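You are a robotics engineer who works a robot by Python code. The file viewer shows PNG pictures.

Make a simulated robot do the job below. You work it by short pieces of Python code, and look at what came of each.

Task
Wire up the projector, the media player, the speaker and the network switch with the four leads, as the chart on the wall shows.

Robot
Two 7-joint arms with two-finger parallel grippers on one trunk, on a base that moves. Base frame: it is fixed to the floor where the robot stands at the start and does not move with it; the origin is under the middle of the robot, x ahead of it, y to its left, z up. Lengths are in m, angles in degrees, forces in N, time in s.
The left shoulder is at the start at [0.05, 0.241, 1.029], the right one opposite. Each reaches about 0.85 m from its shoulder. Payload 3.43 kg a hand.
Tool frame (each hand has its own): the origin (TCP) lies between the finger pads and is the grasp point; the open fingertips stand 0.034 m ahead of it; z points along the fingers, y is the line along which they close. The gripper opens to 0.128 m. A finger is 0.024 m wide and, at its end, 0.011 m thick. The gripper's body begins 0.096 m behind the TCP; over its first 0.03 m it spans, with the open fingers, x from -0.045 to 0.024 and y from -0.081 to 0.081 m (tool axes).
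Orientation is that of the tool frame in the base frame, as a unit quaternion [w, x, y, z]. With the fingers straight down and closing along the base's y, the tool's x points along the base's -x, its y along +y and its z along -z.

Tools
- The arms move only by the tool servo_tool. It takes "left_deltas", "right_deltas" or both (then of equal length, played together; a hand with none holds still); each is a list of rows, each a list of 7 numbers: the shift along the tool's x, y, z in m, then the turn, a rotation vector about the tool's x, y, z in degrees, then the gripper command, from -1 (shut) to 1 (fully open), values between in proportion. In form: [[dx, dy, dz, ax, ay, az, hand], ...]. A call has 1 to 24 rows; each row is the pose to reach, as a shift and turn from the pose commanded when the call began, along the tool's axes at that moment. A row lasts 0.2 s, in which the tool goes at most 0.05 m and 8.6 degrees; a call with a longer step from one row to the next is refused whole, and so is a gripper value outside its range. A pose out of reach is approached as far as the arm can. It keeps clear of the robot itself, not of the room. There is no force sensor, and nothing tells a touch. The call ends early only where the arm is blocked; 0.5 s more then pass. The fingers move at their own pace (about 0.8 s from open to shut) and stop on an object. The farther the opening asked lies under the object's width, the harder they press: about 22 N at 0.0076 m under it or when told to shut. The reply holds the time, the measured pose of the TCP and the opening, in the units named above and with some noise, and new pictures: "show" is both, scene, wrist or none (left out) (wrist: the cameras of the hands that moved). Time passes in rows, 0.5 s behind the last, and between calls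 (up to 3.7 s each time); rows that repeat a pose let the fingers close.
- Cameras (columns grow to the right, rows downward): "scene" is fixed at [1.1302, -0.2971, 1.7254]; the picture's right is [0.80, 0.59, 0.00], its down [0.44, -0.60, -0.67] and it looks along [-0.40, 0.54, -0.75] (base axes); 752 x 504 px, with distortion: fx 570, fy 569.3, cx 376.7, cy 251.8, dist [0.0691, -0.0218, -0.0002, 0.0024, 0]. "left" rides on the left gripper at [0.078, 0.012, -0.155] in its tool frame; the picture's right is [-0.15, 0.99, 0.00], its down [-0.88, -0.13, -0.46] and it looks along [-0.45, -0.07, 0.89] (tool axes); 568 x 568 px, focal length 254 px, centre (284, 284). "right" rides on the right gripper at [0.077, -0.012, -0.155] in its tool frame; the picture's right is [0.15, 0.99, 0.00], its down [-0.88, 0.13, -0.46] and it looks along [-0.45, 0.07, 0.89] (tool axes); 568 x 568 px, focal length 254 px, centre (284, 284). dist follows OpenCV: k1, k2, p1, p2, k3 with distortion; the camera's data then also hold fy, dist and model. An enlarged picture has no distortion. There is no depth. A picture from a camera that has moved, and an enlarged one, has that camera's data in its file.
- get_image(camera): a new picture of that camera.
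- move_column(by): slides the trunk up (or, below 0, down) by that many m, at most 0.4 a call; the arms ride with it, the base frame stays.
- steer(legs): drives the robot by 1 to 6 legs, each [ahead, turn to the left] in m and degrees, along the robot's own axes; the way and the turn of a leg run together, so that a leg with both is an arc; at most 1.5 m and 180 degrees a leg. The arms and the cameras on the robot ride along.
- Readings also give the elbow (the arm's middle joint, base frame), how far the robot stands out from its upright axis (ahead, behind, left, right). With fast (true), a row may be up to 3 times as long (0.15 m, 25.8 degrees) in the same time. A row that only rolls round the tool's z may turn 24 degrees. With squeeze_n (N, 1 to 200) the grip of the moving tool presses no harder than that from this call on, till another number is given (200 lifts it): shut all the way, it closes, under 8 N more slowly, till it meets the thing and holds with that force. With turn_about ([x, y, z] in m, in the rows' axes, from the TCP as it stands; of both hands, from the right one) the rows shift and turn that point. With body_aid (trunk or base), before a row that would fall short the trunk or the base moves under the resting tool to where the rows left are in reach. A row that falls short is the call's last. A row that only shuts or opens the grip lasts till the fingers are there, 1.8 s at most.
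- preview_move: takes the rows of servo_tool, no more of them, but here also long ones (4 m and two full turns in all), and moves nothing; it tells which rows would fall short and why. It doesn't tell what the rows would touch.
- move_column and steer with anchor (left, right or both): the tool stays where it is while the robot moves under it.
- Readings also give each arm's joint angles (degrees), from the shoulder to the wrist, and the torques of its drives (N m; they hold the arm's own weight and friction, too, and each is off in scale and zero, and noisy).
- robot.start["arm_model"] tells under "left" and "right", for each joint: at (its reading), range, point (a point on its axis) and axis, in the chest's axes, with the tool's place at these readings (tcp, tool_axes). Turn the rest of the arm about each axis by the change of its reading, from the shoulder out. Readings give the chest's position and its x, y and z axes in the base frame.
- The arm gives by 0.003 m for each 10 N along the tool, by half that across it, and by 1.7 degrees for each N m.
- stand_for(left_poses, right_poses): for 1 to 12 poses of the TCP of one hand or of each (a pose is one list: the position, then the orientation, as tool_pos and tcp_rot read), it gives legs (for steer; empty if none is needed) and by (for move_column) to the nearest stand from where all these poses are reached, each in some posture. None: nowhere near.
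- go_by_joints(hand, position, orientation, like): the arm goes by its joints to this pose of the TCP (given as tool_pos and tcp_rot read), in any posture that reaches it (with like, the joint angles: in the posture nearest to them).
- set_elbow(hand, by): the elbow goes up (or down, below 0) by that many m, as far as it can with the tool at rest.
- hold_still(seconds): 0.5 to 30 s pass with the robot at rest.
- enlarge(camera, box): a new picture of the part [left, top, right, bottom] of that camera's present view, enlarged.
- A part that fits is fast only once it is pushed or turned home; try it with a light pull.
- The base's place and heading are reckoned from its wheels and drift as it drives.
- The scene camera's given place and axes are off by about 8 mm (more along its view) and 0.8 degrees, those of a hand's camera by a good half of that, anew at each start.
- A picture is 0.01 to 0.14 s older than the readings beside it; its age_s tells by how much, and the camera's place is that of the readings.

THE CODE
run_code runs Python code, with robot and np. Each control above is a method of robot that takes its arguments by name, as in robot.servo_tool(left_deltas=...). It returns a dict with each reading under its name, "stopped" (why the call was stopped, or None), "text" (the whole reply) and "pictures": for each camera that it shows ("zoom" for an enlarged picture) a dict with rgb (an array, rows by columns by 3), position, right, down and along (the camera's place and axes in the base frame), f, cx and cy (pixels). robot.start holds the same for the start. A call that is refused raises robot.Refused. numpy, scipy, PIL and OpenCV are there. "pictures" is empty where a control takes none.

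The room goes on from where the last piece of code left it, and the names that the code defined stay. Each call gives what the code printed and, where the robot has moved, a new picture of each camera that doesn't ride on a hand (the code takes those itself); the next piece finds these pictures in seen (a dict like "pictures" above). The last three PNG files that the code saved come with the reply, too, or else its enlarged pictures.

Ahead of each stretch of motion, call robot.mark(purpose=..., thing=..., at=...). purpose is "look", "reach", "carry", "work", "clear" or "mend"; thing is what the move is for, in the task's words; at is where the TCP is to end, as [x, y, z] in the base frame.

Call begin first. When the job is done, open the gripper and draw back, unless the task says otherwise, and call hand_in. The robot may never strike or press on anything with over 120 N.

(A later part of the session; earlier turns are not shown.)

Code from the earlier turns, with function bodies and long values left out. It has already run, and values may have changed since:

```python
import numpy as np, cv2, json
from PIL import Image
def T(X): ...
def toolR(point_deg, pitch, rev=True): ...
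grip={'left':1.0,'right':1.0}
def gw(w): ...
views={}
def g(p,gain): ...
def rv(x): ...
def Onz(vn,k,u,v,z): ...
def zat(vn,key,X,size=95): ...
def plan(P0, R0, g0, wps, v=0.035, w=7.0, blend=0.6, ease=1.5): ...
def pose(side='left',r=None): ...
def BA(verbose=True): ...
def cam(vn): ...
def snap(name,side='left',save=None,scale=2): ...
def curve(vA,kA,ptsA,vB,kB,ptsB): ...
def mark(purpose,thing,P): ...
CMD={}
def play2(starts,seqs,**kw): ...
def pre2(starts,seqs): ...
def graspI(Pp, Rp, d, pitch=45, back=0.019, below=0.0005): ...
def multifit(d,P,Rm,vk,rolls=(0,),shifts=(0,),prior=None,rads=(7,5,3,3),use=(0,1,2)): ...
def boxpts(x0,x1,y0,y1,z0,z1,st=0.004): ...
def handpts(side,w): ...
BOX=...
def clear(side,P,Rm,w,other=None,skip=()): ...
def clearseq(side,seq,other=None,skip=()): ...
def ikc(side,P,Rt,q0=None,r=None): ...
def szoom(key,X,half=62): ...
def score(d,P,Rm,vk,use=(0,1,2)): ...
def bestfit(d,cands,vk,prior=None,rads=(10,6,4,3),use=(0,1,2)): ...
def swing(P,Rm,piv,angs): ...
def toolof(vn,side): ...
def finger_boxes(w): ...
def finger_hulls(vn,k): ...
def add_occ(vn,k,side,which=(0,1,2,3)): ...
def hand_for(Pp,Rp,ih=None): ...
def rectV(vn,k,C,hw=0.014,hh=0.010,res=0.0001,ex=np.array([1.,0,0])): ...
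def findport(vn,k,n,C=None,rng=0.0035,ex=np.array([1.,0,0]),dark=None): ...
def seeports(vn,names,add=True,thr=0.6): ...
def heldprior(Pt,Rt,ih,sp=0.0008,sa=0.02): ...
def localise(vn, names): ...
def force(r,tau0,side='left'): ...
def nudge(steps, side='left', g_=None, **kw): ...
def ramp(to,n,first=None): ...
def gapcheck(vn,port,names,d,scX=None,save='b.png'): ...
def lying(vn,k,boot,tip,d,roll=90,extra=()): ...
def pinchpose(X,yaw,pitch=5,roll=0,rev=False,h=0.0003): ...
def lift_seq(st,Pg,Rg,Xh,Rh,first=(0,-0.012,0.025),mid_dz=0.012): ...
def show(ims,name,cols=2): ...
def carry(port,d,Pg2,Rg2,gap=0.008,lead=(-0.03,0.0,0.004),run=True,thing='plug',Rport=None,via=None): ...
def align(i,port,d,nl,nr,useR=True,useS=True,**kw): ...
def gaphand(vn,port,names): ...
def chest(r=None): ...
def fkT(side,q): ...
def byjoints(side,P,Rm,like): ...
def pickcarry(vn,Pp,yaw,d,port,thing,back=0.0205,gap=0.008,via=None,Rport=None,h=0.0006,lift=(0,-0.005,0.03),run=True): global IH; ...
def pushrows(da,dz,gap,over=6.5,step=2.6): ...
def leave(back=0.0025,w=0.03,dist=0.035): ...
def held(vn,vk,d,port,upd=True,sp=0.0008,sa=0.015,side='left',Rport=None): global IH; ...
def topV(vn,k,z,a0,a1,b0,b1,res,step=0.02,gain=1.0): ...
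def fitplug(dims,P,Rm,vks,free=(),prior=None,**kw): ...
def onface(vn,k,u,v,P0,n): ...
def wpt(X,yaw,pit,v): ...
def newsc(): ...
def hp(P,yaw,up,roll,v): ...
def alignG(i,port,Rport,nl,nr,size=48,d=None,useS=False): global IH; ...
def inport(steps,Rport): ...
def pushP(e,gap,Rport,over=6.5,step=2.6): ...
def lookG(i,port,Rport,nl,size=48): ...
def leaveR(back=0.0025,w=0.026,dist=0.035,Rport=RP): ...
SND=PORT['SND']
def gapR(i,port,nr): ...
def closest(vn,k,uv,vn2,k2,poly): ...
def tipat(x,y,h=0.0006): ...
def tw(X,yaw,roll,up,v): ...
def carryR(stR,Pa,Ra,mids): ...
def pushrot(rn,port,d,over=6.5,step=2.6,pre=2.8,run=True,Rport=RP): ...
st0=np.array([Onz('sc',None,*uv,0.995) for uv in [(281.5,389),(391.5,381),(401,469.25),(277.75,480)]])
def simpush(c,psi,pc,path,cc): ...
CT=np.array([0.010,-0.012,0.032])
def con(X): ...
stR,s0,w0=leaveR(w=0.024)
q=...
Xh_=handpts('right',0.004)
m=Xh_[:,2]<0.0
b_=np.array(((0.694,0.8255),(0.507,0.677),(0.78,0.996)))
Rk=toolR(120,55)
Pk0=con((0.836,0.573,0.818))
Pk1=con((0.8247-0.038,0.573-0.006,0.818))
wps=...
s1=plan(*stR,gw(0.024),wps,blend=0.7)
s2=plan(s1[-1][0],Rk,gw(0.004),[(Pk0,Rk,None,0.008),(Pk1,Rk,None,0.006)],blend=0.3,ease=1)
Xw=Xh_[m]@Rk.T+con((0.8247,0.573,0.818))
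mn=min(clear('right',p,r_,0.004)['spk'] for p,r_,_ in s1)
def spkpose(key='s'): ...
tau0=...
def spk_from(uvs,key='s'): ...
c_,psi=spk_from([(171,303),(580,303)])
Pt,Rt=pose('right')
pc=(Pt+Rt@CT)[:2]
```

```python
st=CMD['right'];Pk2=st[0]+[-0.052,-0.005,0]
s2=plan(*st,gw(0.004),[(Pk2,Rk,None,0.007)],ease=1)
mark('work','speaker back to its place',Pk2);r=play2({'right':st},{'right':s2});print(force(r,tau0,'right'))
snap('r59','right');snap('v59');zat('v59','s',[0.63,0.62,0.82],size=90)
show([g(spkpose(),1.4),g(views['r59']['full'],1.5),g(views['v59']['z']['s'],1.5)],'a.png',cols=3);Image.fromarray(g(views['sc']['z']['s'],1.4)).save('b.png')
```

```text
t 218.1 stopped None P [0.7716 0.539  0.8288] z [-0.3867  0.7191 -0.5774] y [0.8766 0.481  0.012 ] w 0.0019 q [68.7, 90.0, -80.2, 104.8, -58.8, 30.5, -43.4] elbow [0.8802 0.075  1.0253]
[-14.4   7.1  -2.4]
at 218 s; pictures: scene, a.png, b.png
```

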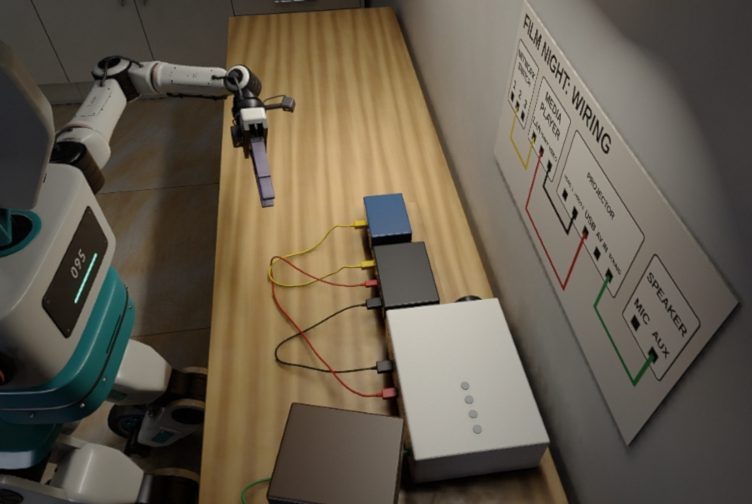

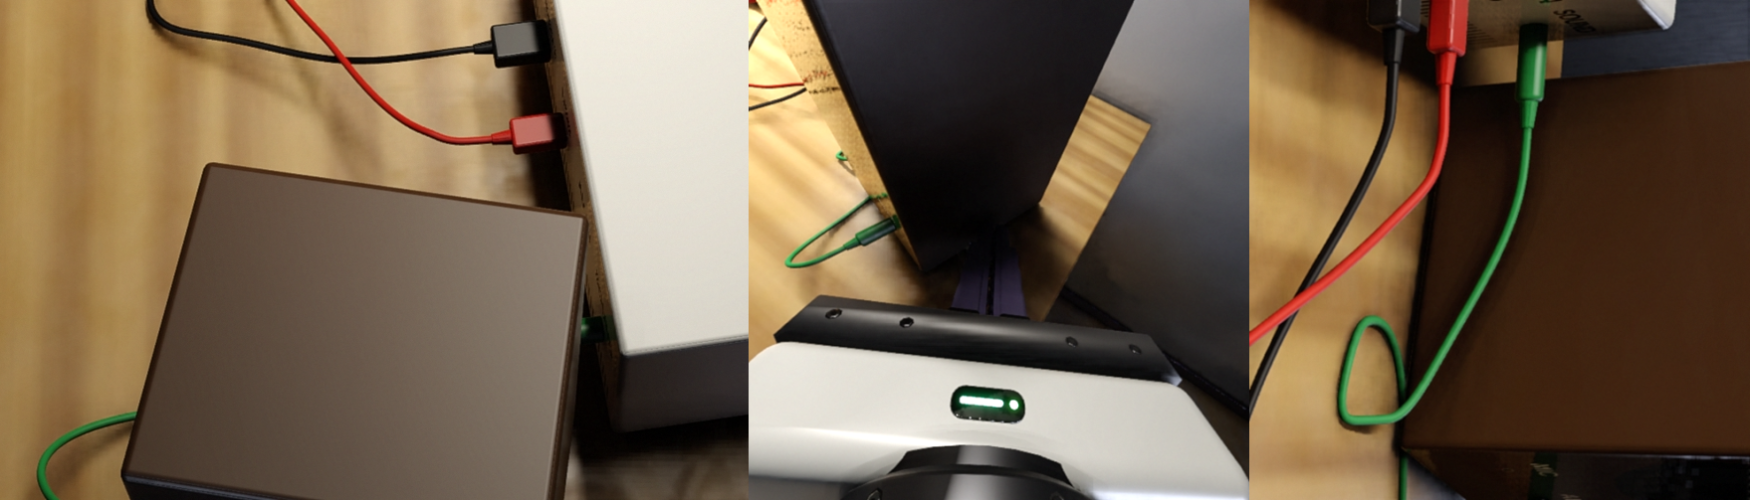

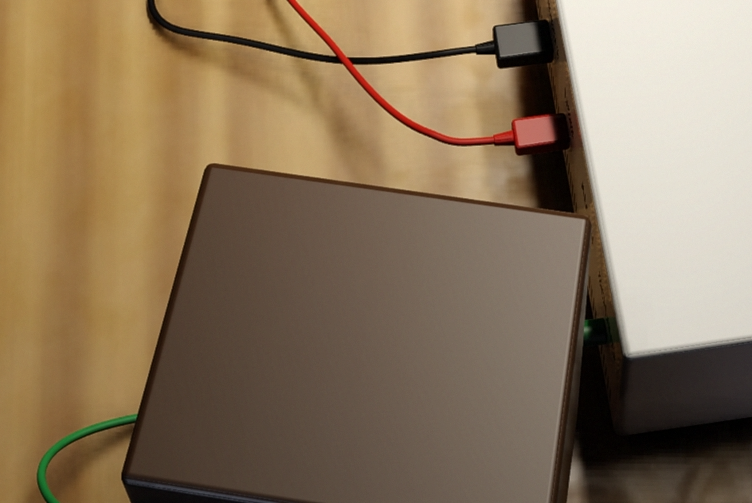

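```python
c_,psi=spk_from([(206,163),(590,214)]);print('third corner',Onz('sc','s',123,479,0.995))
```

```text
centre [0.6881 0.5959 0.995 ] yaw -16.3 len 0.157 from start [ 0.0363 -0.0026  0.    ] 0.0364 corners [[0.605  0.5384 0.995 ]
 [0.6491 0.6891 0.995 ]]
third corner [0.7265 0.5034 0.995 ]
at 218 s; pictures: none, as the robot has not moved
```

```python
stR=CMD['right'];stL=CMD['left'];BOX['spk']=((0.60,0.77),(0.498,0.693),(0.78,1.0))
PeR=np.array([0.86,0.43,0.93]);ReR=toolR(116,48)
sR=plan(*stR,gw(0.004),[(stR[0]+[0.04,-0.012,0.008],Rk,None,0.015),((0.845,0.475,0.885),toolR(118,52),None,0.025),(PeR,ReR,1,0.02)])
sR+= [sR[-1]]*2
sL=plan(*stL,1,[(stL[0]+[-0.04,-0.03,0.04],stL[1],None,0.012)])
clearseq('right',sR[3:]);clearseq('left',sL)
if pre2({'left':stL,'right':stR},{'left':sL,'right':sR}):
    mark('clear','speaker',PeR);r=play2({'left':stL,'right':stR},{'left':sL,'right':sR})
snap('r60','right');snap('v60')
ims=[g(szoom('f1',[0.165,0.69,0.828],half=48),1.4),g(szoom('f2',[0.30,0.69,0.828],half=40),1.4),g(szoom('f3',[0.50,0.69,0.828],half=40),1.4),g(szoom('f4',[0.628,0.695,0.828],half=30),2.0)]
show(ims,'a.png',cols=2)
A2=np.r_[c_,0.8278]+rv([0,0,psi])@np.array([0.03,-0.081,0])
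show([g(zat('r60','a',A2-[0,0.005,0],size=70),1.8),g(zat('v60','s',SND-[0,0.01,0],size=45),1.6),g(zat('v60','u',[0.50,0.69,0.828],size=60),1.5),g(zat('v60','p',[0.28,0.69,0.828],size=95),1.5),g(views['r60']['full'],1.4),g(views['v60']['full'],1.2)],'b.png',cols=3)
Image.fromarray(cv2.resize(newsc()['rgb'],None,fx=2,fy=2,interpolation=cv2.INTER_CUBIC)).save('c.png')
```

```text
right clear {'spk': (0.008, 0), 'table': (0.033, 0)}
left clear {}
13 rows: every row is in reach
t 220.7 stopped None P [0.0616 0.4692 0.9946] z [ 0.8785  0.115  -0.4637] y [0.4454 0.1537 0.882 ] w 0.128 q [98.5, 99.8, -82.6, 110.1, -30.3, 75.8, 31.5] elbow [-0.2173  0.159   1.0249]
t 220.7 stopped None P [0.8595 0.429  0.9288] z [-0.3285  0.6705 -0.6652] y [ 0.8987  0.4386 -0.0018] w 0.1283 q [77.8, 107.8, -70.5, 103.5, -53.1, 58.9, -43.8] elbow [ 0.8578 -0.0159  1.0489]
at 221 s; pictures: scene, a.png, b.png, c.png
```

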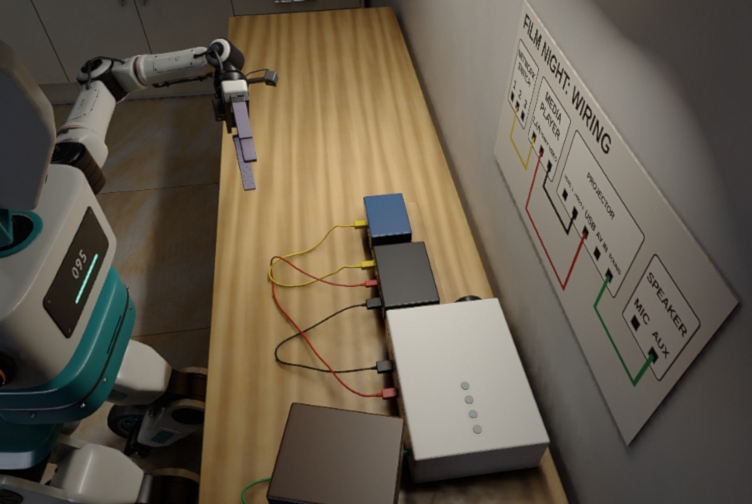

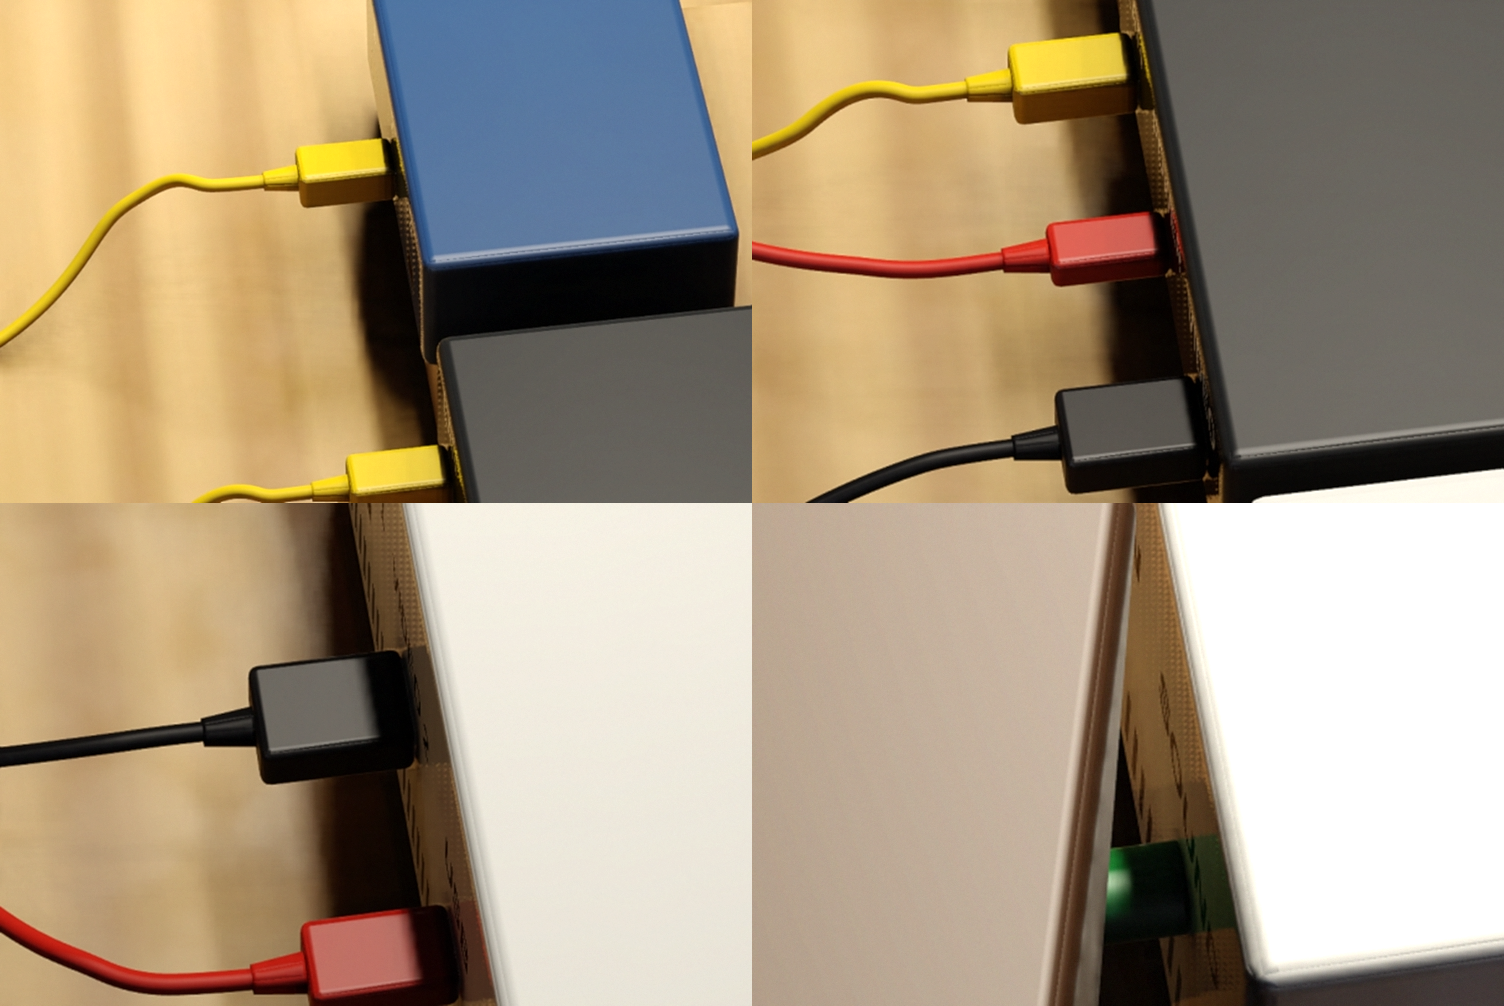

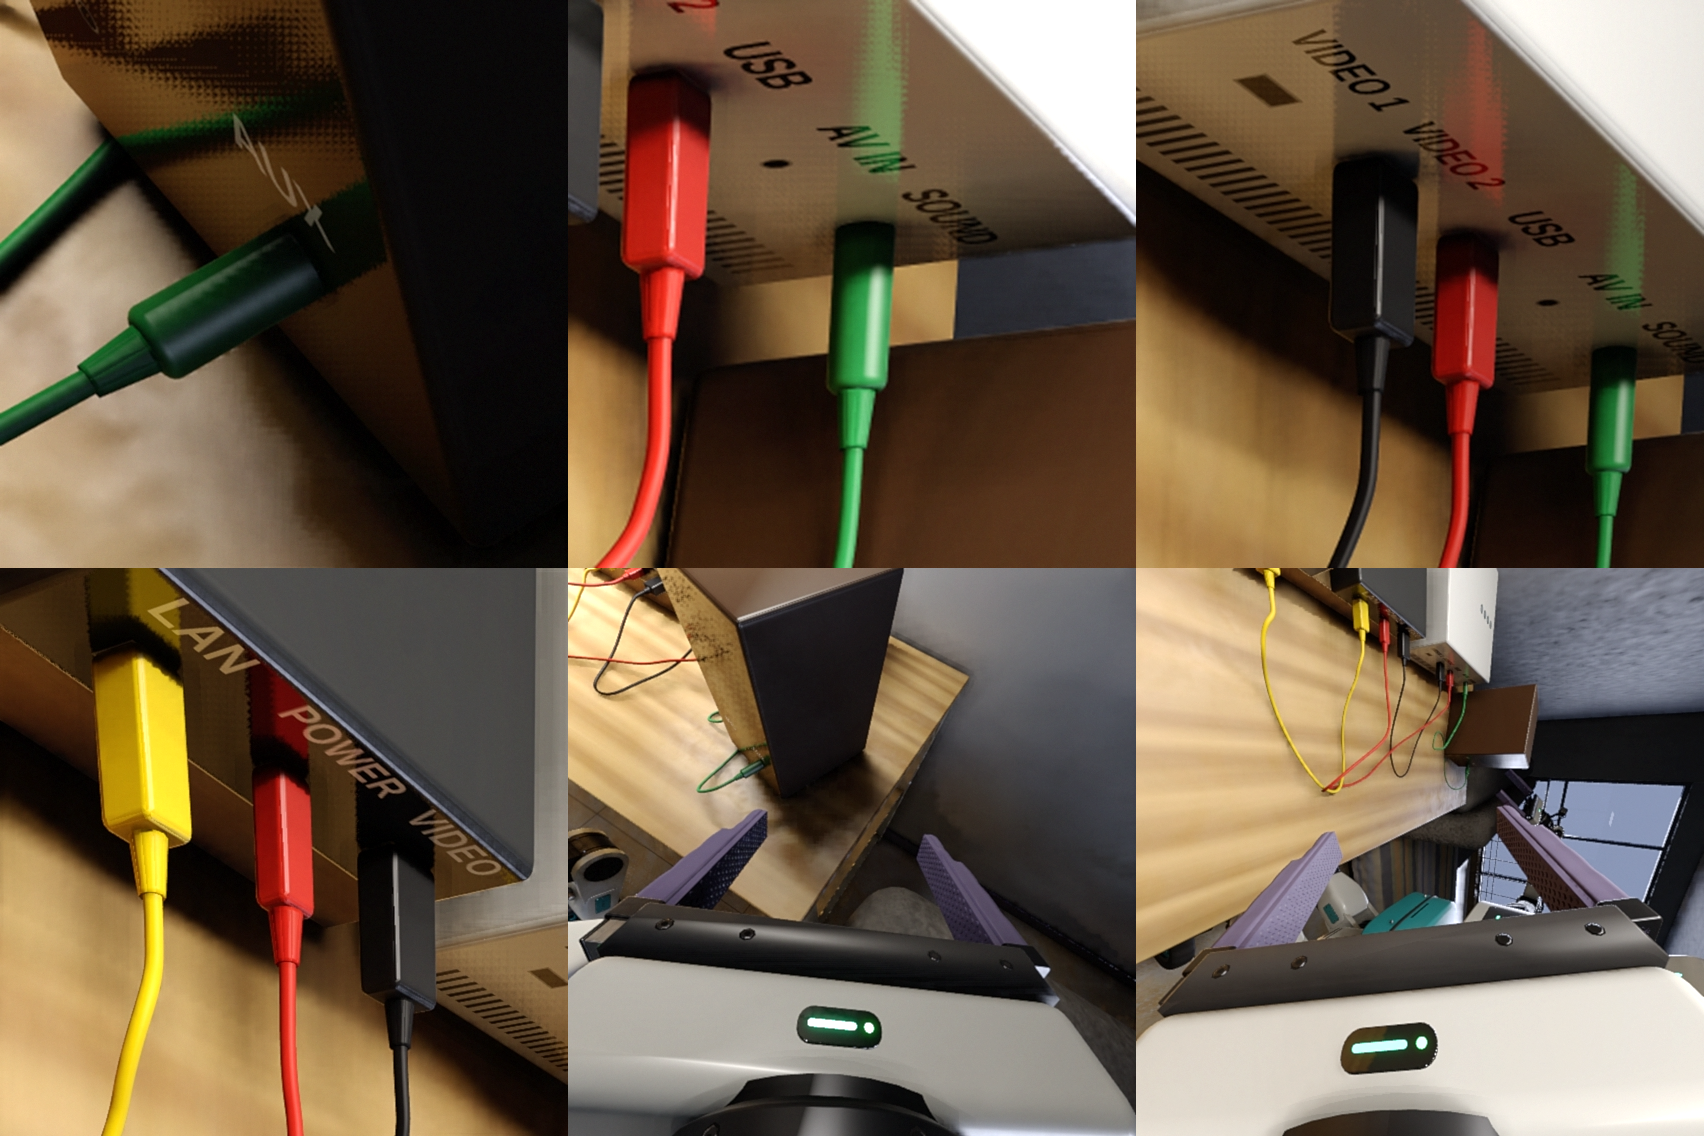

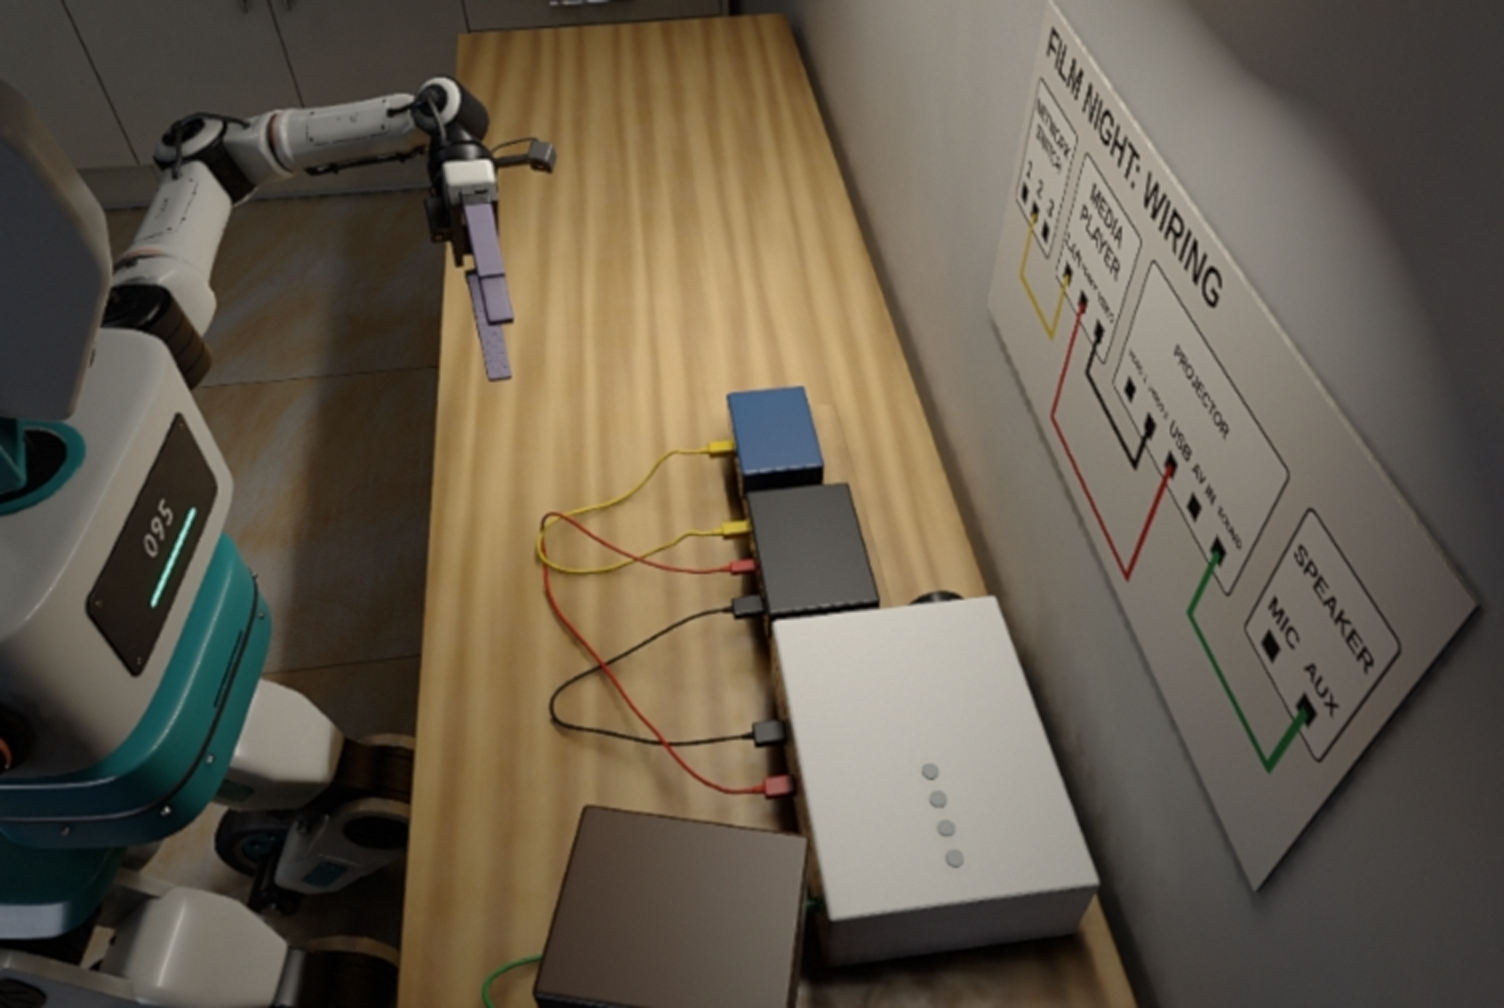

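Request:
hand_in()

```text
Handed in.
```

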